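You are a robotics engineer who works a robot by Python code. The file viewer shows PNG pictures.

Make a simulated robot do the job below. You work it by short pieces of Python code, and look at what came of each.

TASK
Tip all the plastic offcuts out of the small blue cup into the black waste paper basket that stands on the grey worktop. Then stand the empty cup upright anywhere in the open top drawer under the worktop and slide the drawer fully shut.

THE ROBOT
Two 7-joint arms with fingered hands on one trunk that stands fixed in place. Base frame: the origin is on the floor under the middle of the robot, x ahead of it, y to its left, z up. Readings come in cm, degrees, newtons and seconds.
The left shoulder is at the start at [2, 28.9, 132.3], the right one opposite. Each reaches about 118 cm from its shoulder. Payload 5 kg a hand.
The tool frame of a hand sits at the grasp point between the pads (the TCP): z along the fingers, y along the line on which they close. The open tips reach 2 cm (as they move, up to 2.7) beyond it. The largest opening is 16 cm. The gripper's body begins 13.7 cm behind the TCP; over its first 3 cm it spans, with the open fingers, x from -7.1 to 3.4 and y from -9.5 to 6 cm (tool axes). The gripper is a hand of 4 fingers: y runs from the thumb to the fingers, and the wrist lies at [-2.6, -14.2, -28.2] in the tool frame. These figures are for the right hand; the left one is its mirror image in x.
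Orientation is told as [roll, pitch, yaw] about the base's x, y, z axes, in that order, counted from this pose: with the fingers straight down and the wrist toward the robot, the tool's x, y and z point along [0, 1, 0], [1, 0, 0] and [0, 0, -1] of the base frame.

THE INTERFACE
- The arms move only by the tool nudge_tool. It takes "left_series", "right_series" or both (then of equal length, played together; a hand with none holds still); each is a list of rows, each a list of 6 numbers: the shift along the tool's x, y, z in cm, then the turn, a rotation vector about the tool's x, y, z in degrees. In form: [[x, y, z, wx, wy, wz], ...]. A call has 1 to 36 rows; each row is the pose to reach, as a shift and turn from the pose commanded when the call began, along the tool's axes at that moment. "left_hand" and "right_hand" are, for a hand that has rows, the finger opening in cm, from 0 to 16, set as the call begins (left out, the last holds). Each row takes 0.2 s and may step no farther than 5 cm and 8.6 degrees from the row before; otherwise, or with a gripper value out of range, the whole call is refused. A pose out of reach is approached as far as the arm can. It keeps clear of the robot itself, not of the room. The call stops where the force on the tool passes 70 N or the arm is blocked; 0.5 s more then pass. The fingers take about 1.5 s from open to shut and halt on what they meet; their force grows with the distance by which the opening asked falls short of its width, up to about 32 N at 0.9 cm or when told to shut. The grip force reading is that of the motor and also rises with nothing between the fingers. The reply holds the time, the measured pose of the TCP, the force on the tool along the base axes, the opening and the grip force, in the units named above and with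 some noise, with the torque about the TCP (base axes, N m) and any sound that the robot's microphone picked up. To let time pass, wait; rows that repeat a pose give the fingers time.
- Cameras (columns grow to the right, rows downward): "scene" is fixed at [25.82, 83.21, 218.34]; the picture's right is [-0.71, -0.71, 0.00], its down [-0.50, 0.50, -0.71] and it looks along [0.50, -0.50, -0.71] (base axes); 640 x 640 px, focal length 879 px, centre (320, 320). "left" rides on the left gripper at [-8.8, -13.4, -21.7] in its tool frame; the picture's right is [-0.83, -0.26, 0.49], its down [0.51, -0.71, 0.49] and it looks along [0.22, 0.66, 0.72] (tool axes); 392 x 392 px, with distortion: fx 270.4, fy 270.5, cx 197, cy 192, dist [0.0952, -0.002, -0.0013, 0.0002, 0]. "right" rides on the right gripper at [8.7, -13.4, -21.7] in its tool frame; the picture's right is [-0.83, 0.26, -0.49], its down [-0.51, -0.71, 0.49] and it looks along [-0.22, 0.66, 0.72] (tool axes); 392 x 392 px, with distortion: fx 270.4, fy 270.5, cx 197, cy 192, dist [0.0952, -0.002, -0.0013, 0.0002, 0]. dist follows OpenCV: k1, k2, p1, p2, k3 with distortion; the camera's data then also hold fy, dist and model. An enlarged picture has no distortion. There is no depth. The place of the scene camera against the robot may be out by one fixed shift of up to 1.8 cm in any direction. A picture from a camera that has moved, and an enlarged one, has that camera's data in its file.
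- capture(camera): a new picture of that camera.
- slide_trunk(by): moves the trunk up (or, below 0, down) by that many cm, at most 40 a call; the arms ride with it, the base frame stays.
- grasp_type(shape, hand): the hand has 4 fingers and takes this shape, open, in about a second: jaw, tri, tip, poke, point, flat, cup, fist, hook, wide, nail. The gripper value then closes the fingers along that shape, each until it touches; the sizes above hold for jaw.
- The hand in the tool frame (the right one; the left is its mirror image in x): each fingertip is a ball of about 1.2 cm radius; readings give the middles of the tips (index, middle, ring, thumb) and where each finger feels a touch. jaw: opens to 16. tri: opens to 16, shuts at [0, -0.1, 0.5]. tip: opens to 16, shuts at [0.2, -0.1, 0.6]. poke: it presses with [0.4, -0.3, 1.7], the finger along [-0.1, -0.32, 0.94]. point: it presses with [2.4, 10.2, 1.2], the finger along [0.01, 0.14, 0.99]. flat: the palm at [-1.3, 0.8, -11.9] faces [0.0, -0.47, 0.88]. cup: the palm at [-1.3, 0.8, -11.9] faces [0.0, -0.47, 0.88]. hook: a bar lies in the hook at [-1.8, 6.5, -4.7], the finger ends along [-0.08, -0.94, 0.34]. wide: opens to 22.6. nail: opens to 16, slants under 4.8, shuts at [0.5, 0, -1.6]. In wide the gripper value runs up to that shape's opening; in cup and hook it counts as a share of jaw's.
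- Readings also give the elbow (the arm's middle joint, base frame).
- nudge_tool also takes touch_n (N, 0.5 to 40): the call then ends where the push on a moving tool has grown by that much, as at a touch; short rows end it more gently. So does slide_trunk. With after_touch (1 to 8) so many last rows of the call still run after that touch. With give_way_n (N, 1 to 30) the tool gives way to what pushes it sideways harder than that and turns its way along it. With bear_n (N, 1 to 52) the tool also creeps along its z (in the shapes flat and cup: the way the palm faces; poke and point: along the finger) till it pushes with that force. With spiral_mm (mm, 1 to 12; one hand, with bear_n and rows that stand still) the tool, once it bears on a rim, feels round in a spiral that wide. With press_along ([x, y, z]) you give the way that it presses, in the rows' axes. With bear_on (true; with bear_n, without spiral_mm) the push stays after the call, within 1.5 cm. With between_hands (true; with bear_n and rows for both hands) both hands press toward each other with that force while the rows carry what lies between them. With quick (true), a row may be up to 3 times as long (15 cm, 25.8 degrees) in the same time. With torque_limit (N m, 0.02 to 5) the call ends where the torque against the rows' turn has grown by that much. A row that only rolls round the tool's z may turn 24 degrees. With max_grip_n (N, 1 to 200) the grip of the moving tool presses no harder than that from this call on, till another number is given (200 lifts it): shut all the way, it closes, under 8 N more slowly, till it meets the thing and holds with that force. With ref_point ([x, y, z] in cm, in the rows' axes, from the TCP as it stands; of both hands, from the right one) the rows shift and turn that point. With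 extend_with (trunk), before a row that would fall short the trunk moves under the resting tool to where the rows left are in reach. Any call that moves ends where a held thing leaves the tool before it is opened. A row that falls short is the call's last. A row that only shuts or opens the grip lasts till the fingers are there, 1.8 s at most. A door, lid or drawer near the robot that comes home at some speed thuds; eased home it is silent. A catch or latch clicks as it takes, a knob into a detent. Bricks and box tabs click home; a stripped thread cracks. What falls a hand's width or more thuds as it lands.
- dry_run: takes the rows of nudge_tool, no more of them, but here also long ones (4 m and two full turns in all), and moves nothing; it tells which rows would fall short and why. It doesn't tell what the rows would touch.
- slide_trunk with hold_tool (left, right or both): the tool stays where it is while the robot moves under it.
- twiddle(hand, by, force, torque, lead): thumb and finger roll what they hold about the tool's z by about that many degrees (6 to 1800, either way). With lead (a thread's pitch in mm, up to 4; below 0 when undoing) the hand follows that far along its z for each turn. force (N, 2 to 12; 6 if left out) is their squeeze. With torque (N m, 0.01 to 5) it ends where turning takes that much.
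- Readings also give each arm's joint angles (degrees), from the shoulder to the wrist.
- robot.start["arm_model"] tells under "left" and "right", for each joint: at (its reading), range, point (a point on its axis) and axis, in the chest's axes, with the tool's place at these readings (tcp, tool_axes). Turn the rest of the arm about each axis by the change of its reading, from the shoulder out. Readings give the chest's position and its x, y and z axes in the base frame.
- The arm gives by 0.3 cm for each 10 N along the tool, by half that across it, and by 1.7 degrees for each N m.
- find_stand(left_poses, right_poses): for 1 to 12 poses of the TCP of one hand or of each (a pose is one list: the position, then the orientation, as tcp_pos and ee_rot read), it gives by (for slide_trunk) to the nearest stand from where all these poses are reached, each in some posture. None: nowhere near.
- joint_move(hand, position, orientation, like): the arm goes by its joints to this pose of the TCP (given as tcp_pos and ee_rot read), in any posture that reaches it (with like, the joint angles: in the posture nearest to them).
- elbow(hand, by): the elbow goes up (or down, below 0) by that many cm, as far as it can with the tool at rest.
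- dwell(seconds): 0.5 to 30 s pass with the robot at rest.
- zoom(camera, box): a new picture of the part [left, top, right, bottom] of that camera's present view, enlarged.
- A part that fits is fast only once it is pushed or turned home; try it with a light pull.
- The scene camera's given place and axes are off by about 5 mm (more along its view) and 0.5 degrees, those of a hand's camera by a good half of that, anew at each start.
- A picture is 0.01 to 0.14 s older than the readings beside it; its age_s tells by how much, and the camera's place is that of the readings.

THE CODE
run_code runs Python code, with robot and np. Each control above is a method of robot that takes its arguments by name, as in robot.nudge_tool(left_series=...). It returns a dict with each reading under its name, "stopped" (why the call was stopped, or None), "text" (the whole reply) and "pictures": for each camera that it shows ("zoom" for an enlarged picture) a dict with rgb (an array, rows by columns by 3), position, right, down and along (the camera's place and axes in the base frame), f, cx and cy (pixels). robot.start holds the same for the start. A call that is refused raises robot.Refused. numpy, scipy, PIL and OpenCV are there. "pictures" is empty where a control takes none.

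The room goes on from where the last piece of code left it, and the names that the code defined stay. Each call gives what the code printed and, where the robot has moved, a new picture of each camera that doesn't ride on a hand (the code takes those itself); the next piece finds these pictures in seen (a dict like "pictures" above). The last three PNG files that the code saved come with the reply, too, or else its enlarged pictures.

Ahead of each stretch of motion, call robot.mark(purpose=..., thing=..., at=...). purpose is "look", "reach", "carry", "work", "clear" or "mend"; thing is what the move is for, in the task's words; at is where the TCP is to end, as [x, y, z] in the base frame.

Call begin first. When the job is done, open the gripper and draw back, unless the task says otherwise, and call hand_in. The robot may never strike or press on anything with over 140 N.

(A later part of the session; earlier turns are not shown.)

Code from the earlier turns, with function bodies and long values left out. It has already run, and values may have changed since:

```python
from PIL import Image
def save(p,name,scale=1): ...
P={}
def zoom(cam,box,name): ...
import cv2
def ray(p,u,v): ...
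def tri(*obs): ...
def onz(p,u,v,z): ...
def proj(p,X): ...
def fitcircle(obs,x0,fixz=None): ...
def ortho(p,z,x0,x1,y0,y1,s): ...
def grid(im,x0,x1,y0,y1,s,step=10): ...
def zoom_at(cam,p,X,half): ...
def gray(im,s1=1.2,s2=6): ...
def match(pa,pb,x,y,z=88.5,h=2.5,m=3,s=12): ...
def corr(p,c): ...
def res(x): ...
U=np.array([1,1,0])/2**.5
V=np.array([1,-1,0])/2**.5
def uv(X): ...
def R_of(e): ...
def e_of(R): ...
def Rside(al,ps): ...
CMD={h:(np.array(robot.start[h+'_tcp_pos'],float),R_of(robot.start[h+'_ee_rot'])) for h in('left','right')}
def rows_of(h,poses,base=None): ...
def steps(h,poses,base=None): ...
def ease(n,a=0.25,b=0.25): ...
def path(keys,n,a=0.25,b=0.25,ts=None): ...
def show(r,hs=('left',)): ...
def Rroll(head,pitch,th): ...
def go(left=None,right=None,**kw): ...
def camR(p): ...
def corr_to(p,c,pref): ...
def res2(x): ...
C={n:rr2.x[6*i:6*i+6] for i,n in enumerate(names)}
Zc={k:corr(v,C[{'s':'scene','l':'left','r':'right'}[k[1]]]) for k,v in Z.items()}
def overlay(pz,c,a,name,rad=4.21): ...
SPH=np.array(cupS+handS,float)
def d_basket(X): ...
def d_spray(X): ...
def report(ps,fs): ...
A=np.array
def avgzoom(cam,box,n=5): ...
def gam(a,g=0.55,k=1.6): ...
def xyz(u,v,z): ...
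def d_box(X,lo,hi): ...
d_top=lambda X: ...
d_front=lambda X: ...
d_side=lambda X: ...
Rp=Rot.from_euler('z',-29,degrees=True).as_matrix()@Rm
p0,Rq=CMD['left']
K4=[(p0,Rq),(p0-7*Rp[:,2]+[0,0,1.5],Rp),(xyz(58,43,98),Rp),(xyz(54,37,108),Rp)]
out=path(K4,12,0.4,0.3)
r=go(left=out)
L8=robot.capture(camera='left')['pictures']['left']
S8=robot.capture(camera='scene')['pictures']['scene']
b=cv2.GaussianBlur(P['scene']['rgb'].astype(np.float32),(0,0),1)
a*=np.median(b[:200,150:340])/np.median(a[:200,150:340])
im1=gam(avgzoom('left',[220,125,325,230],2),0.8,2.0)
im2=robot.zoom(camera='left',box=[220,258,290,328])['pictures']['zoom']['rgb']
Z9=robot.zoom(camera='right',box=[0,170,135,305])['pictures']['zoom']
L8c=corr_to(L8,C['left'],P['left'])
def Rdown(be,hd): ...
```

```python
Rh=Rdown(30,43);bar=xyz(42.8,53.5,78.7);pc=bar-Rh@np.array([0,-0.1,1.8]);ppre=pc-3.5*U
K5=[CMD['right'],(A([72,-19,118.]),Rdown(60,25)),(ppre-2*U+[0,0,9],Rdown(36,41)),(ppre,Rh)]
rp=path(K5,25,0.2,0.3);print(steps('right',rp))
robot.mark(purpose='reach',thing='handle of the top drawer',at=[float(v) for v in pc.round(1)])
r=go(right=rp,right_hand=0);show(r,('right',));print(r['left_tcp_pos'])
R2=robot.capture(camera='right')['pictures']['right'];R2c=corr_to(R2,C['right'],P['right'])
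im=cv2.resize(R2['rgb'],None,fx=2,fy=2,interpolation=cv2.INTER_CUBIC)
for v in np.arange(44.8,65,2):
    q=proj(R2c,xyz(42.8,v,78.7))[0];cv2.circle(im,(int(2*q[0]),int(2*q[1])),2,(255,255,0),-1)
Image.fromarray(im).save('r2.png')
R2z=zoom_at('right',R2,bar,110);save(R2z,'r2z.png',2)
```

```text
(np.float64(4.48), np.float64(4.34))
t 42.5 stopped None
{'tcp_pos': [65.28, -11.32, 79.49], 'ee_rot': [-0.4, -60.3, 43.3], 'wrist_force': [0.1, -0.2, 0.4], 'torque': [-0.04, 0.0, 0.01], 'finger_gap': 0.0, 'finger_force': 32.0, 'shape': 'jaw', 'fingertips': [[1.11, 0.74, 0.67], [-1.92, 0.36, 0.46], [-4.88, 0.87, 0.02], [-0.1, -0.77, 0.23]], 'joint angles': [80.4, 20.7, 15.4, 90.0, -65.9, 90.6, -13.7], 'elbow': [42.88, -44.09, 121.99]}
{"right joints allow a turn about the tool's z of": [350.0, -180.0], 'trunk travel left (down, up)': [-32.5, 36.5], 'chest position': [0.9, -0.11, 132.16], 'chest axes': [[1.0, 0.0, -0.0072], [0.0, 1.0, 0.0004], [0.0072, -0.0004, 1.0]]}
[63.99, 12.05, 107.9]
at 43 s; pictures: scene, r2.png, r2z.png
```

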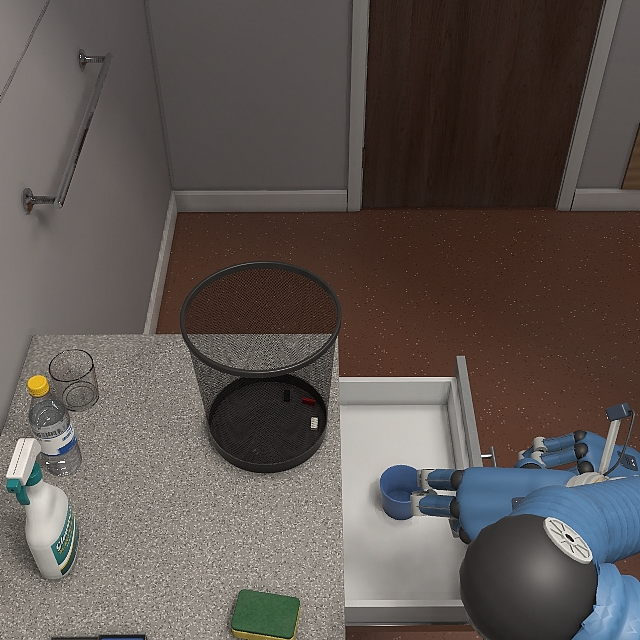

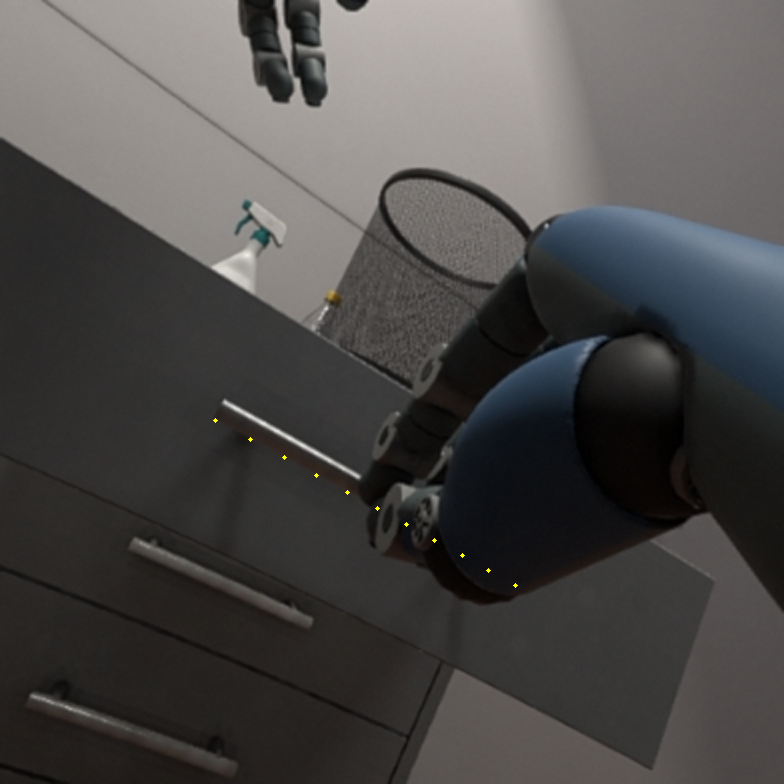

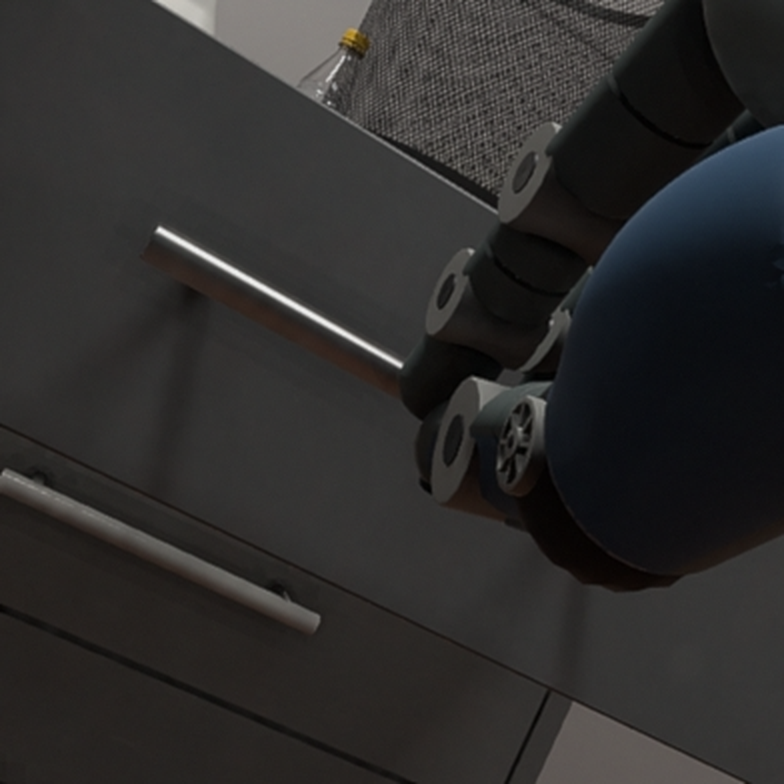

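```python
R2zc=corr_to(R2z,C['right'],P['right'])
def onU(p,u,v,u0):
    o,d=ray(p,u,v);return uv(o+d*(u0-o@U)/(d@U))
print('top handle near end',onU(R2zc,151/2,243/2,42.8),onU(R2zc,398/2,378/2,42.8))
print('top front corners',onU(R2c,714/2,580/2,46.45),onU(R2c,651/2,768/2,46.45))
for u0 in (68,69,70,71,72,73):
    a,b=onU(R2c,131/2,544/2,u0),onU(R2c,311/2,623/2,u0);c,d=onU(R2c,29/2,699/2,u0),onU(R2c,235/2,770/2,u0)
    print(u0,a,b,round(b[1]-a[1],2),c,d,round(d[1]-c[1],2),'front corner',onU(R2c,407/2,735/2,u0+3.65))
```

```text
top handle near end [42.8  44.67 79.3 ] [42.8  53.07 79.35]
top front corners [46.45 82.46 86.31] [46.45 82.51 72.6 ]
68 [68.   44.78 66.02] [68.   63.1  66.23] 18.32 [68.   44.77 52.88] [68.   63.13 52.97] 18.36 front corner [71.65 79.81 59.72]
69 [69.   44.79 65.79] [69.   63.45 66.  ] 18.66 [69.   44.78 52.41] [69.   63.48 52.5 ] 18.7 front corner [72.65 80.42 59.4 ]
70 [70.   44.8  65.56] [70.   63.79 65.78] 18.99 [70.   44.79 51.94] [70.   63.82 52.03] 19.03 front corner [73.65 81.03 59.07]
71 [71.   44.81 65.33] [71.   64.13 65.55] 19.32 [71.   44.8  51.47] [71.   64.16 51.56] 19.36 front corner [74.65 81.64 58.75]
72 [72.   44.82 65.09] [72.   64.47 65.32] 19.65 [72.   44.81 51.  ] [72.   64.51 51.09] 19.7 front corner [75.65 82.24 58.42]
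73 [73.   44.82 64.86] [73.   64.82 65.09] 20.0 [73.   44.82 50.53] [73.   64.85 50.62] 20.03 front corner [76.65 82.85 58.1 ]
at 43 s; pictures: none, as the robot has not moved
```

```python
p0=CMD['right'][0];print(uv(p0))
u0=float(p0@U);v0=float(p0@V);z0=p0[2]
du=np.array([0.4,0.7,0.7,0.7,0.9,1.3,1.8,2.2,2.4,2.4,2.4,2.4,2.4,2.2,1.9,1.5,1.1,0.7,0.4]);du*= (66.7-u0)/du.sum();us=u0+np.cumsum(du)
zs=z0-0.45*np.minimum(1,(np.arange(len(us))+1)/2)
push=[(xyz(u,v0,z),Rh) for u,z in zip(us,zs)]
robot.mark(purpose='work',thing='slide the top drawer shut',at=[float(v) for v in xyz(69.9,v0,zs[-1]).round(1)])
r=go(right=push);show(r,('right',));print(uv(np.array(r['right_tcp_pos'])))
R3=robot.capture(camera='right')['pictures']['right'];save(R3,'r3.png',2)
L9=robot.capture(camera='left')['pictures']['left'];save(L9,'l9.png',2)
```

```text
[37.79 53.45 79.69]
t 46.9 stopped None
{'tcp_pos': [85.56, 9.28, 79.33], 'ee_rot': [-0.4, -60.2, 43.6], 'wrist_force': [-2.3, -1.9, -3.8], 'torque': [-0.05, 0.03, 0.0], 'finger_gap': 0.0, 'finger_force': 32.4, 'shape': 'jaw', 'fingertips': [[1.05, 0.7, 0.65], [-1.92, 0.36, 0.46], [-4.88, 0.87, 0.02], [-0.1, -0.77, 0.23]], 'joint angles': [72.3, -0.8, 24.8, 49.2, -55.5, 66.1, 2.2], 'elbow': [43.64, -27.01, 115.53]}
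{"right joints allow a turn about the tool's z of": [360.0, -180.0], 'trunk travel left (down, up)': [-32.5, 36.5], 'chest position': [1.14, 0.06, 132.22], 'chest axes': [[1.0, 0.0, -0.0082], [-0.0001, 1.0, -0.0009], [0.0082, 0.0009, 1.0]]}
[67.06 53.94 79.33]
at 47 s; pictures: scene, r3.png, l9.png
```

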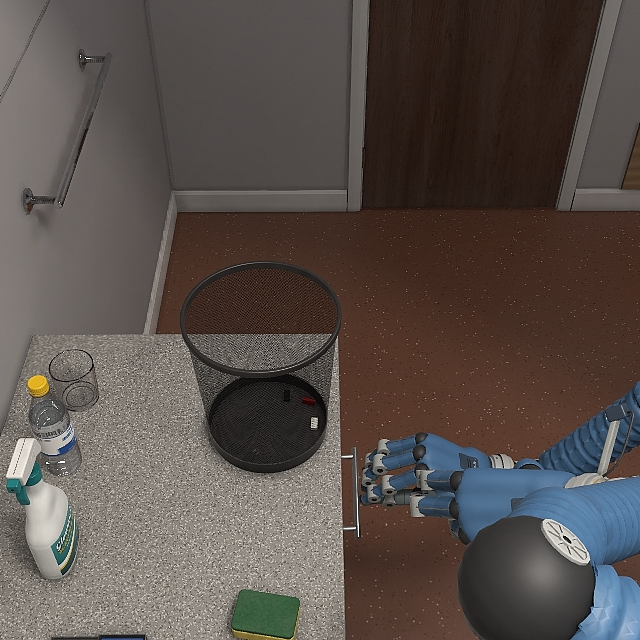

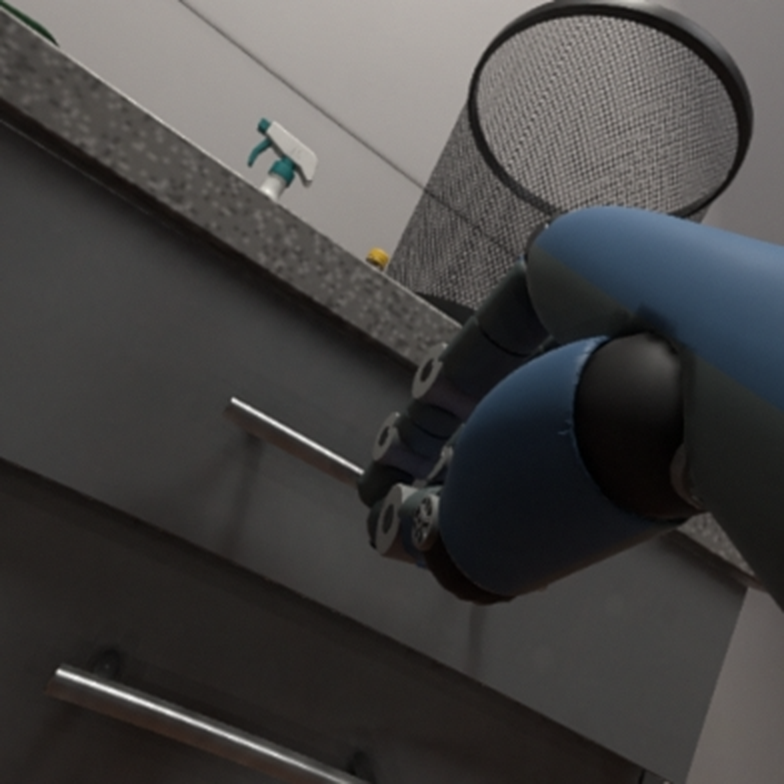

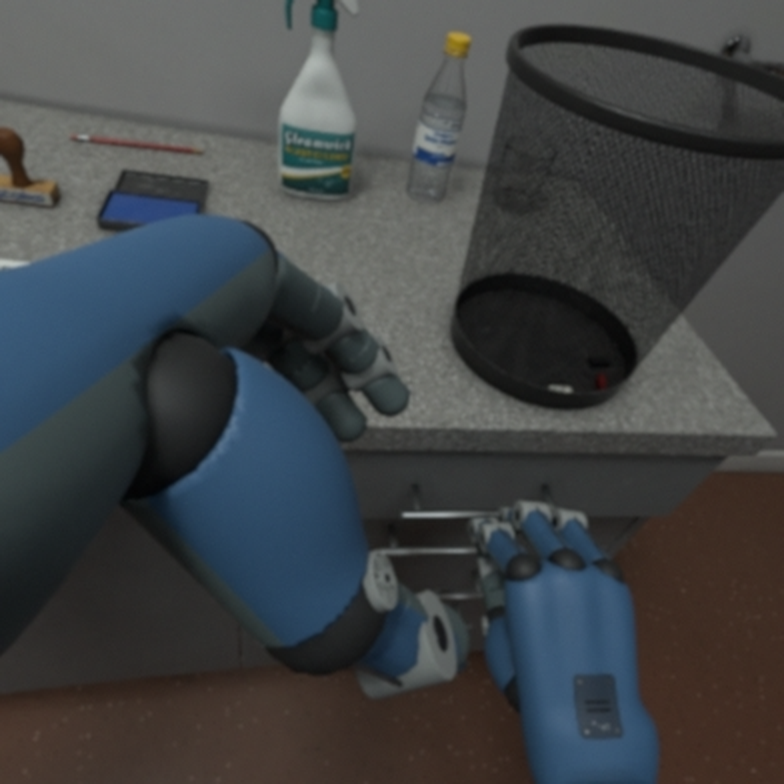

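```python
p0=CMD['right'][0]
last=[(p0+U*0.35*(i+1)+[0,0,min(0.2,0.07*(i+1))],Rh) for i in range(14)]
r=go(right=last,touch_n=12);show(r,('right',));print(uv(np.array(r['right_tcp_pos'])))
R4=robot.capture(camera='right')['pictures']['right'];Image.fromarray(gam(R4['rgb'],0.8,1.6)).resize((784,784),Image.BICUBIC).save('r4.png')
Lz=robot.zoom(camera='left',box=[180,190,380,390])['pictures']['zoom'];Image.fromarray(gam(Lz['rgb'],0.8,1.6)).resize((784,784),Image.BICUBIC).save('l10.png')
zoom('scene',[300,430,420,550],'zs_shut')
```

```text
t 49.8 stopped stopped in row 12 (right hand): the force on the tool changed by as much as was asked; the commanded pose now lies on the row's line, as far along as the tool got
{'tcp_pos': [87.91, 11.41, 79.31], 'ee_rot': [-0.5, -60.3, 43.6], 'wrist_force': [-4.1, -3.2, 0.3], 'torque': [0.0, -0.02, 0.0], 'finger_gap': 0.0, 'finger_force': 32.0, 'shape': 'jaw', 'fingertips': [[1.05, 0.7, 0.65], [-1.92, 0.36, 0.46], [-4.88, 0.87, 0.02], [-0.09, -0.82, 0.29]], 'joint angles': [69.2, -4.1, 24.3, 39.6, -55.8, 62.4, 6.5], 'elbow': [42.34, -24.4, 113.5]}
{"right joints allow a turn about the tool's z of": [240.0, -30.0], 'trunk travel left (down, up)': [-32.4, 36.6], 'chest position': [1.16, 0.09, 132.22], 'chest axes': [[1.0, 0.0005, -0.0082], [-0.0005, 1.0, -0.0011], [0.0082, 0.0011, 1.0]], 'heard': 'click', 'stopped in row 12 (right hand)': "the force on the tool changed by as much as was asked; the commanded pose now lies on the row's line, as far along as the tool got"}
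[70.23 54.09 79.31]
zs_shut (640, 640, 3) {'position': array([ 25.82,  83.21, 218.34]), 'right': array([-0.7074, -0.7068,  0.    ]), 'down': array([-0.4986,  0.4991, -0.7087]), 'along': array([ 0.5009, -0.5014, -0.7055]), 'f': 4689.0, 'cx': 106.7, 'cy': -586.7, 'age_s': 0.031}
at 51 s; pictures: scene, r4.png, l10.png, zs_shut.png
```

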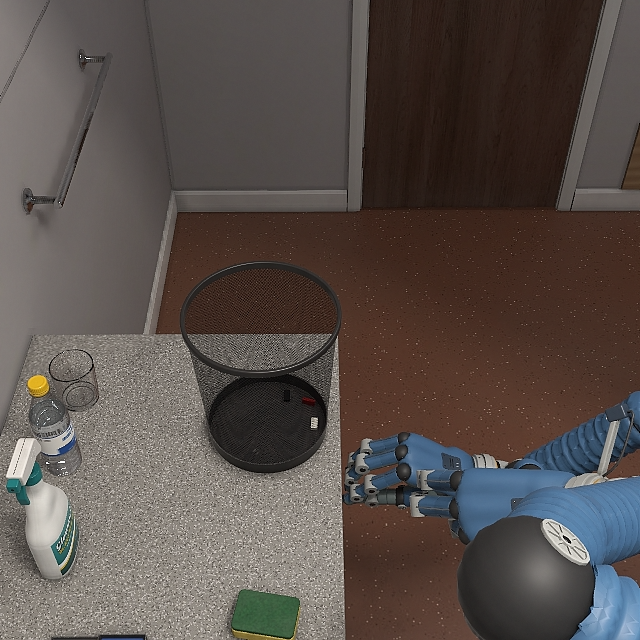

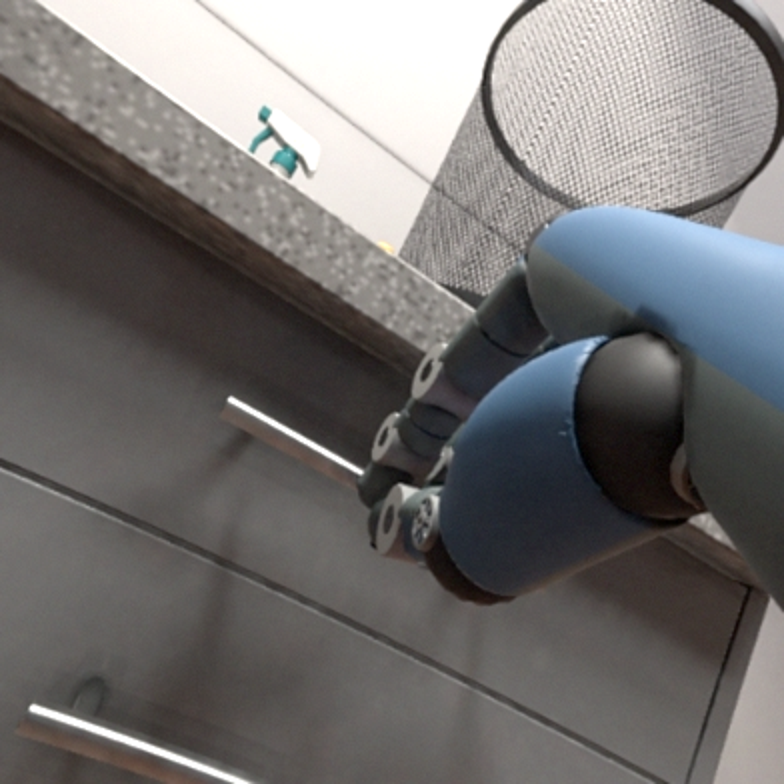

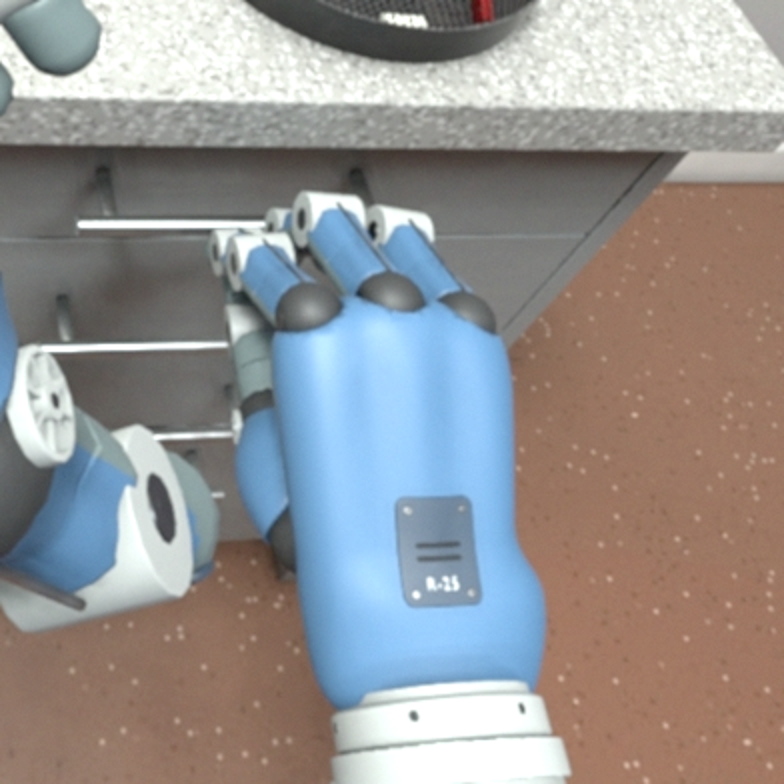

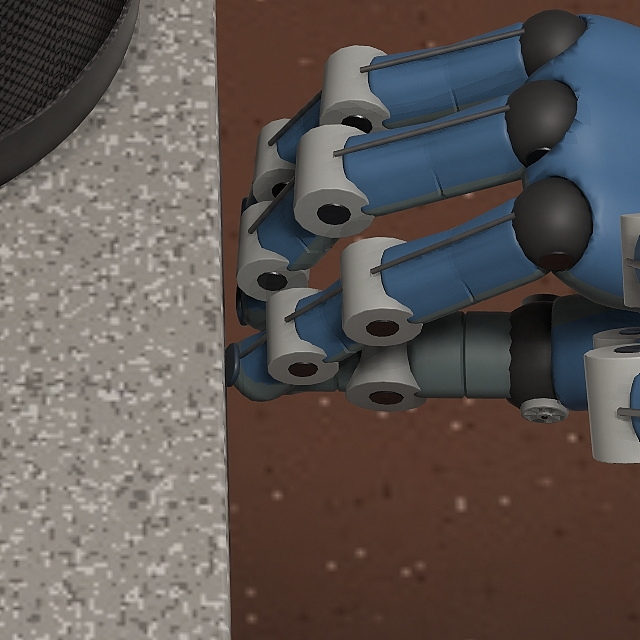

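```python
p0,Rq=CMD['right']
pend=p0-22*U+[0,0,3]
robot.mark(purpose='clear',thing='top drawer',at=[float(v) for v in pend.round(1)])
r=go(right=[(p0-U*d,Rq) for d in (0.8,2.6,5.2,8.0)]);print(r['stopped'],r['right_wrist_force'],r.get('heard'))
r=go(right=path([CMD['right'],(pend,Rq)],6,0.2,0.5),right_hand=12);show(r,('right','left'))
R5=robot.capture(camera='right')['pictures']['right'];Image.fromarray(gam(R5['rgb'],0.8,1.6)).resize((784,784),Image.BICUBIC).save('r5.png')
Lz=robot.zoom(camera='left',box=[170,120,390,340])['pictures']['zoom'];Image.fromarray(gam(Lz['rgb'],0.8,1.6)).resize((900,900),Image.BICUBIC).save('l11.png')
Lz2=robot.zoom(camera='left',box=[270,215,360,305])['pictures']['zoom'];Image.fromarray(gam(Lz2['rgb'],0.8,1.8)).resize((784,784),Image.BICUBIC).save('l12.png')
```

```text
None [0.2, 0.4, -0.2] None
t 55.0 stopped None
{'tcp_pos': [72.13, -4.37, 82.65], 'ee_rot': [-0.3, -60.3, 43.3], 'wrist_force': [1.3, 0.8, -0.1], 'torque': [-0.02, 0.01, -0.01], 'finger_gap': 11.81, 'finger_force': 0.1, 'shape': 'jaw', 'fingertips': [[1.07, 7.22, 0.58], [-1.94, 7.2, 0.64], [-4.87, 7.25, 0.14], [0.06, -7.37, 0.35]], 'joint angles': [83.6, 14.5, 19.0, 85.7, -59.4, 83.8, -11.1], 'elbow': [44.63, -38.87, 124.39]}
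{'tcp_pos': [64.15, 11.92, 107.9], 'ee_rot': [-40.0, 0.1, 53.3], 'wrist_force': [0.2, -0.3, 0.7], 'torque': [-0.03, -0.01, 0.06], 'finger_gap': 10.41, 'finger_force': 0.0, 'shape': 'tri', 'fingertips': [[-1.52, 6.32, 0.63], [1.5, 6.32, 0.59], [4.53, -1.11, -8.7], [-0.04, -6.63, 0.48]], 'joint angles': [123.5, 25.1, 48.5, 133.9, 46.8, 79.4, 5.0], 'elbow': [38.14, 45.37, 153.51]}
{"right joints allow a turn about the tool's z of": [360.0, -180.0], 'trunk travel left (down, up)': [-32.4, 36.6], 'chest position': [0.98, -0.14, 132.21], 'chest axes': [[1.0, -0.0001, -0.0076], [0.0001, 1.0, -0.0001], [0.0076, 0.0001, 1.0]]}
at 55 s; pictures: scene, r5.png, l11.png, l12.png
```

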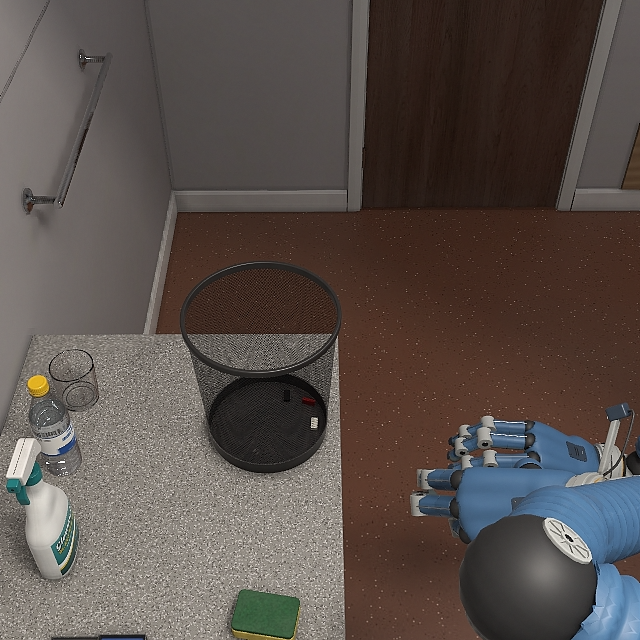

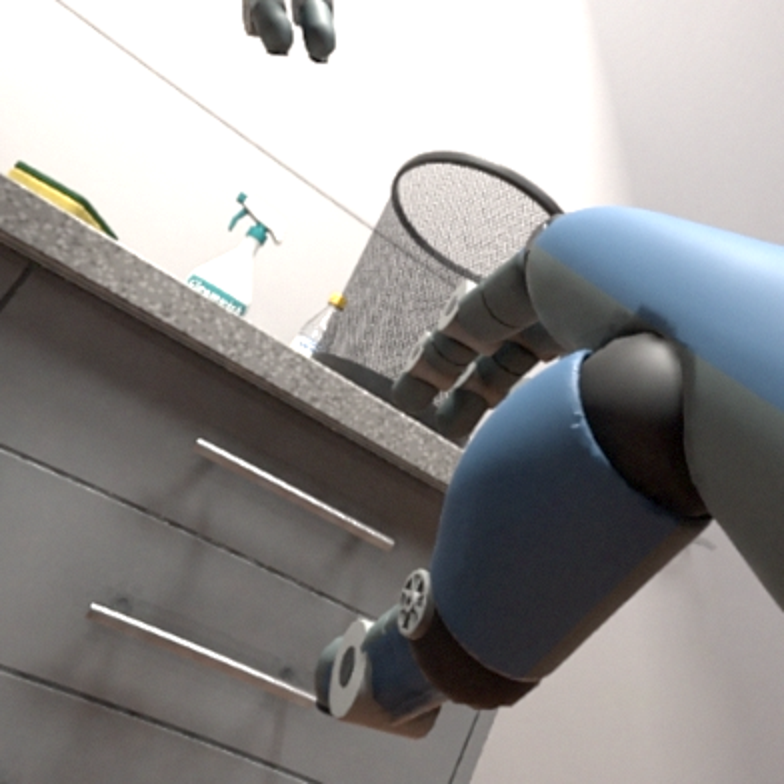

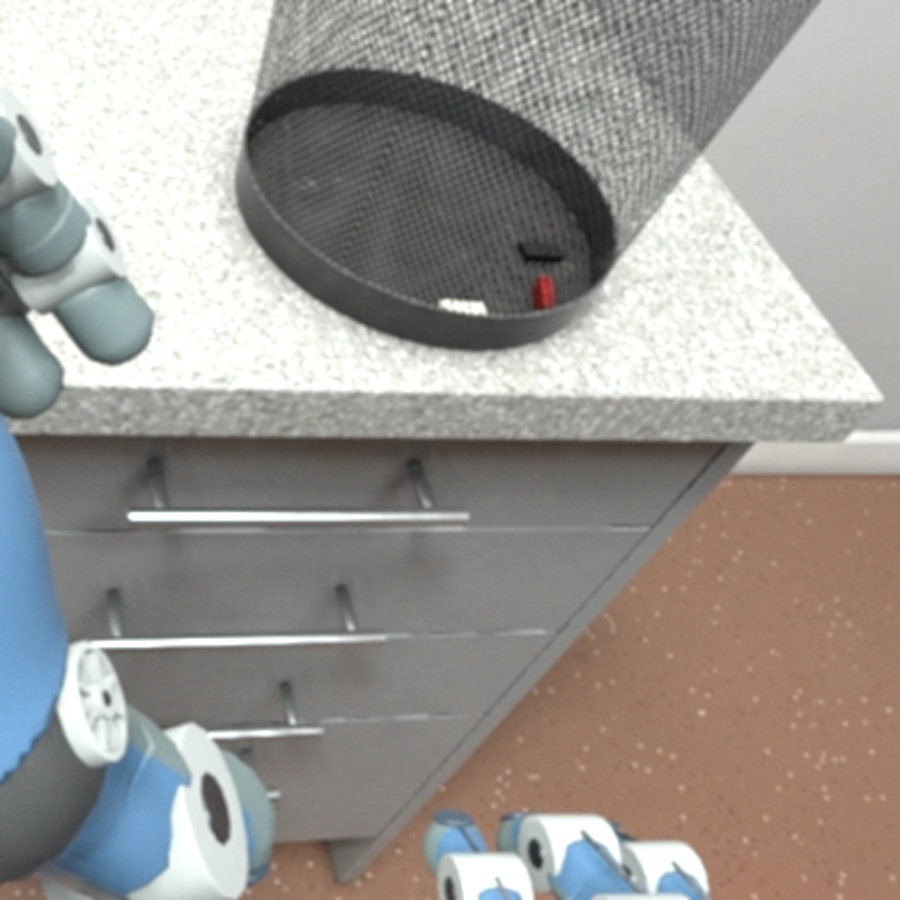

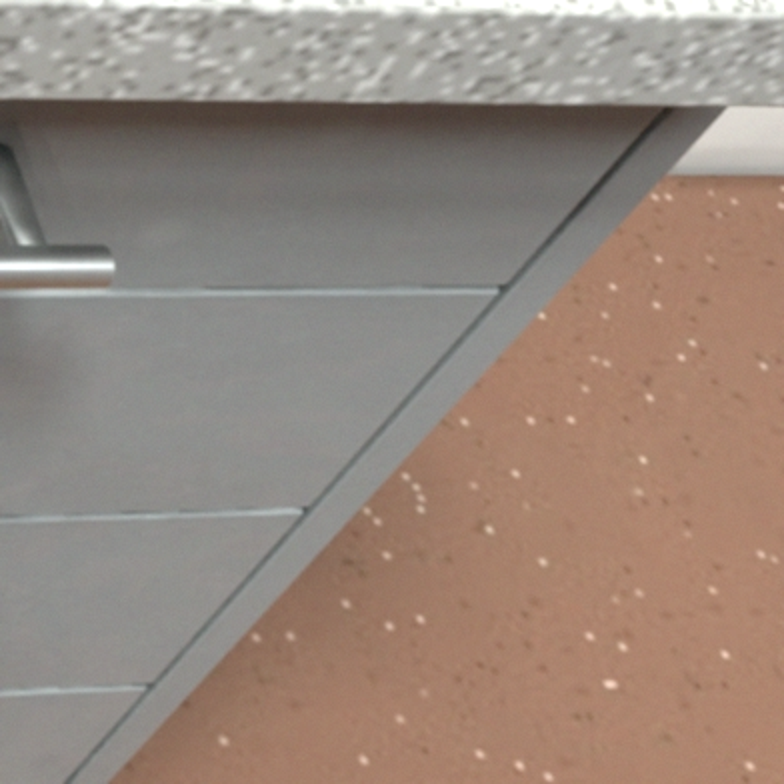

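Request:
hand_in()

```text
Handed in.
```

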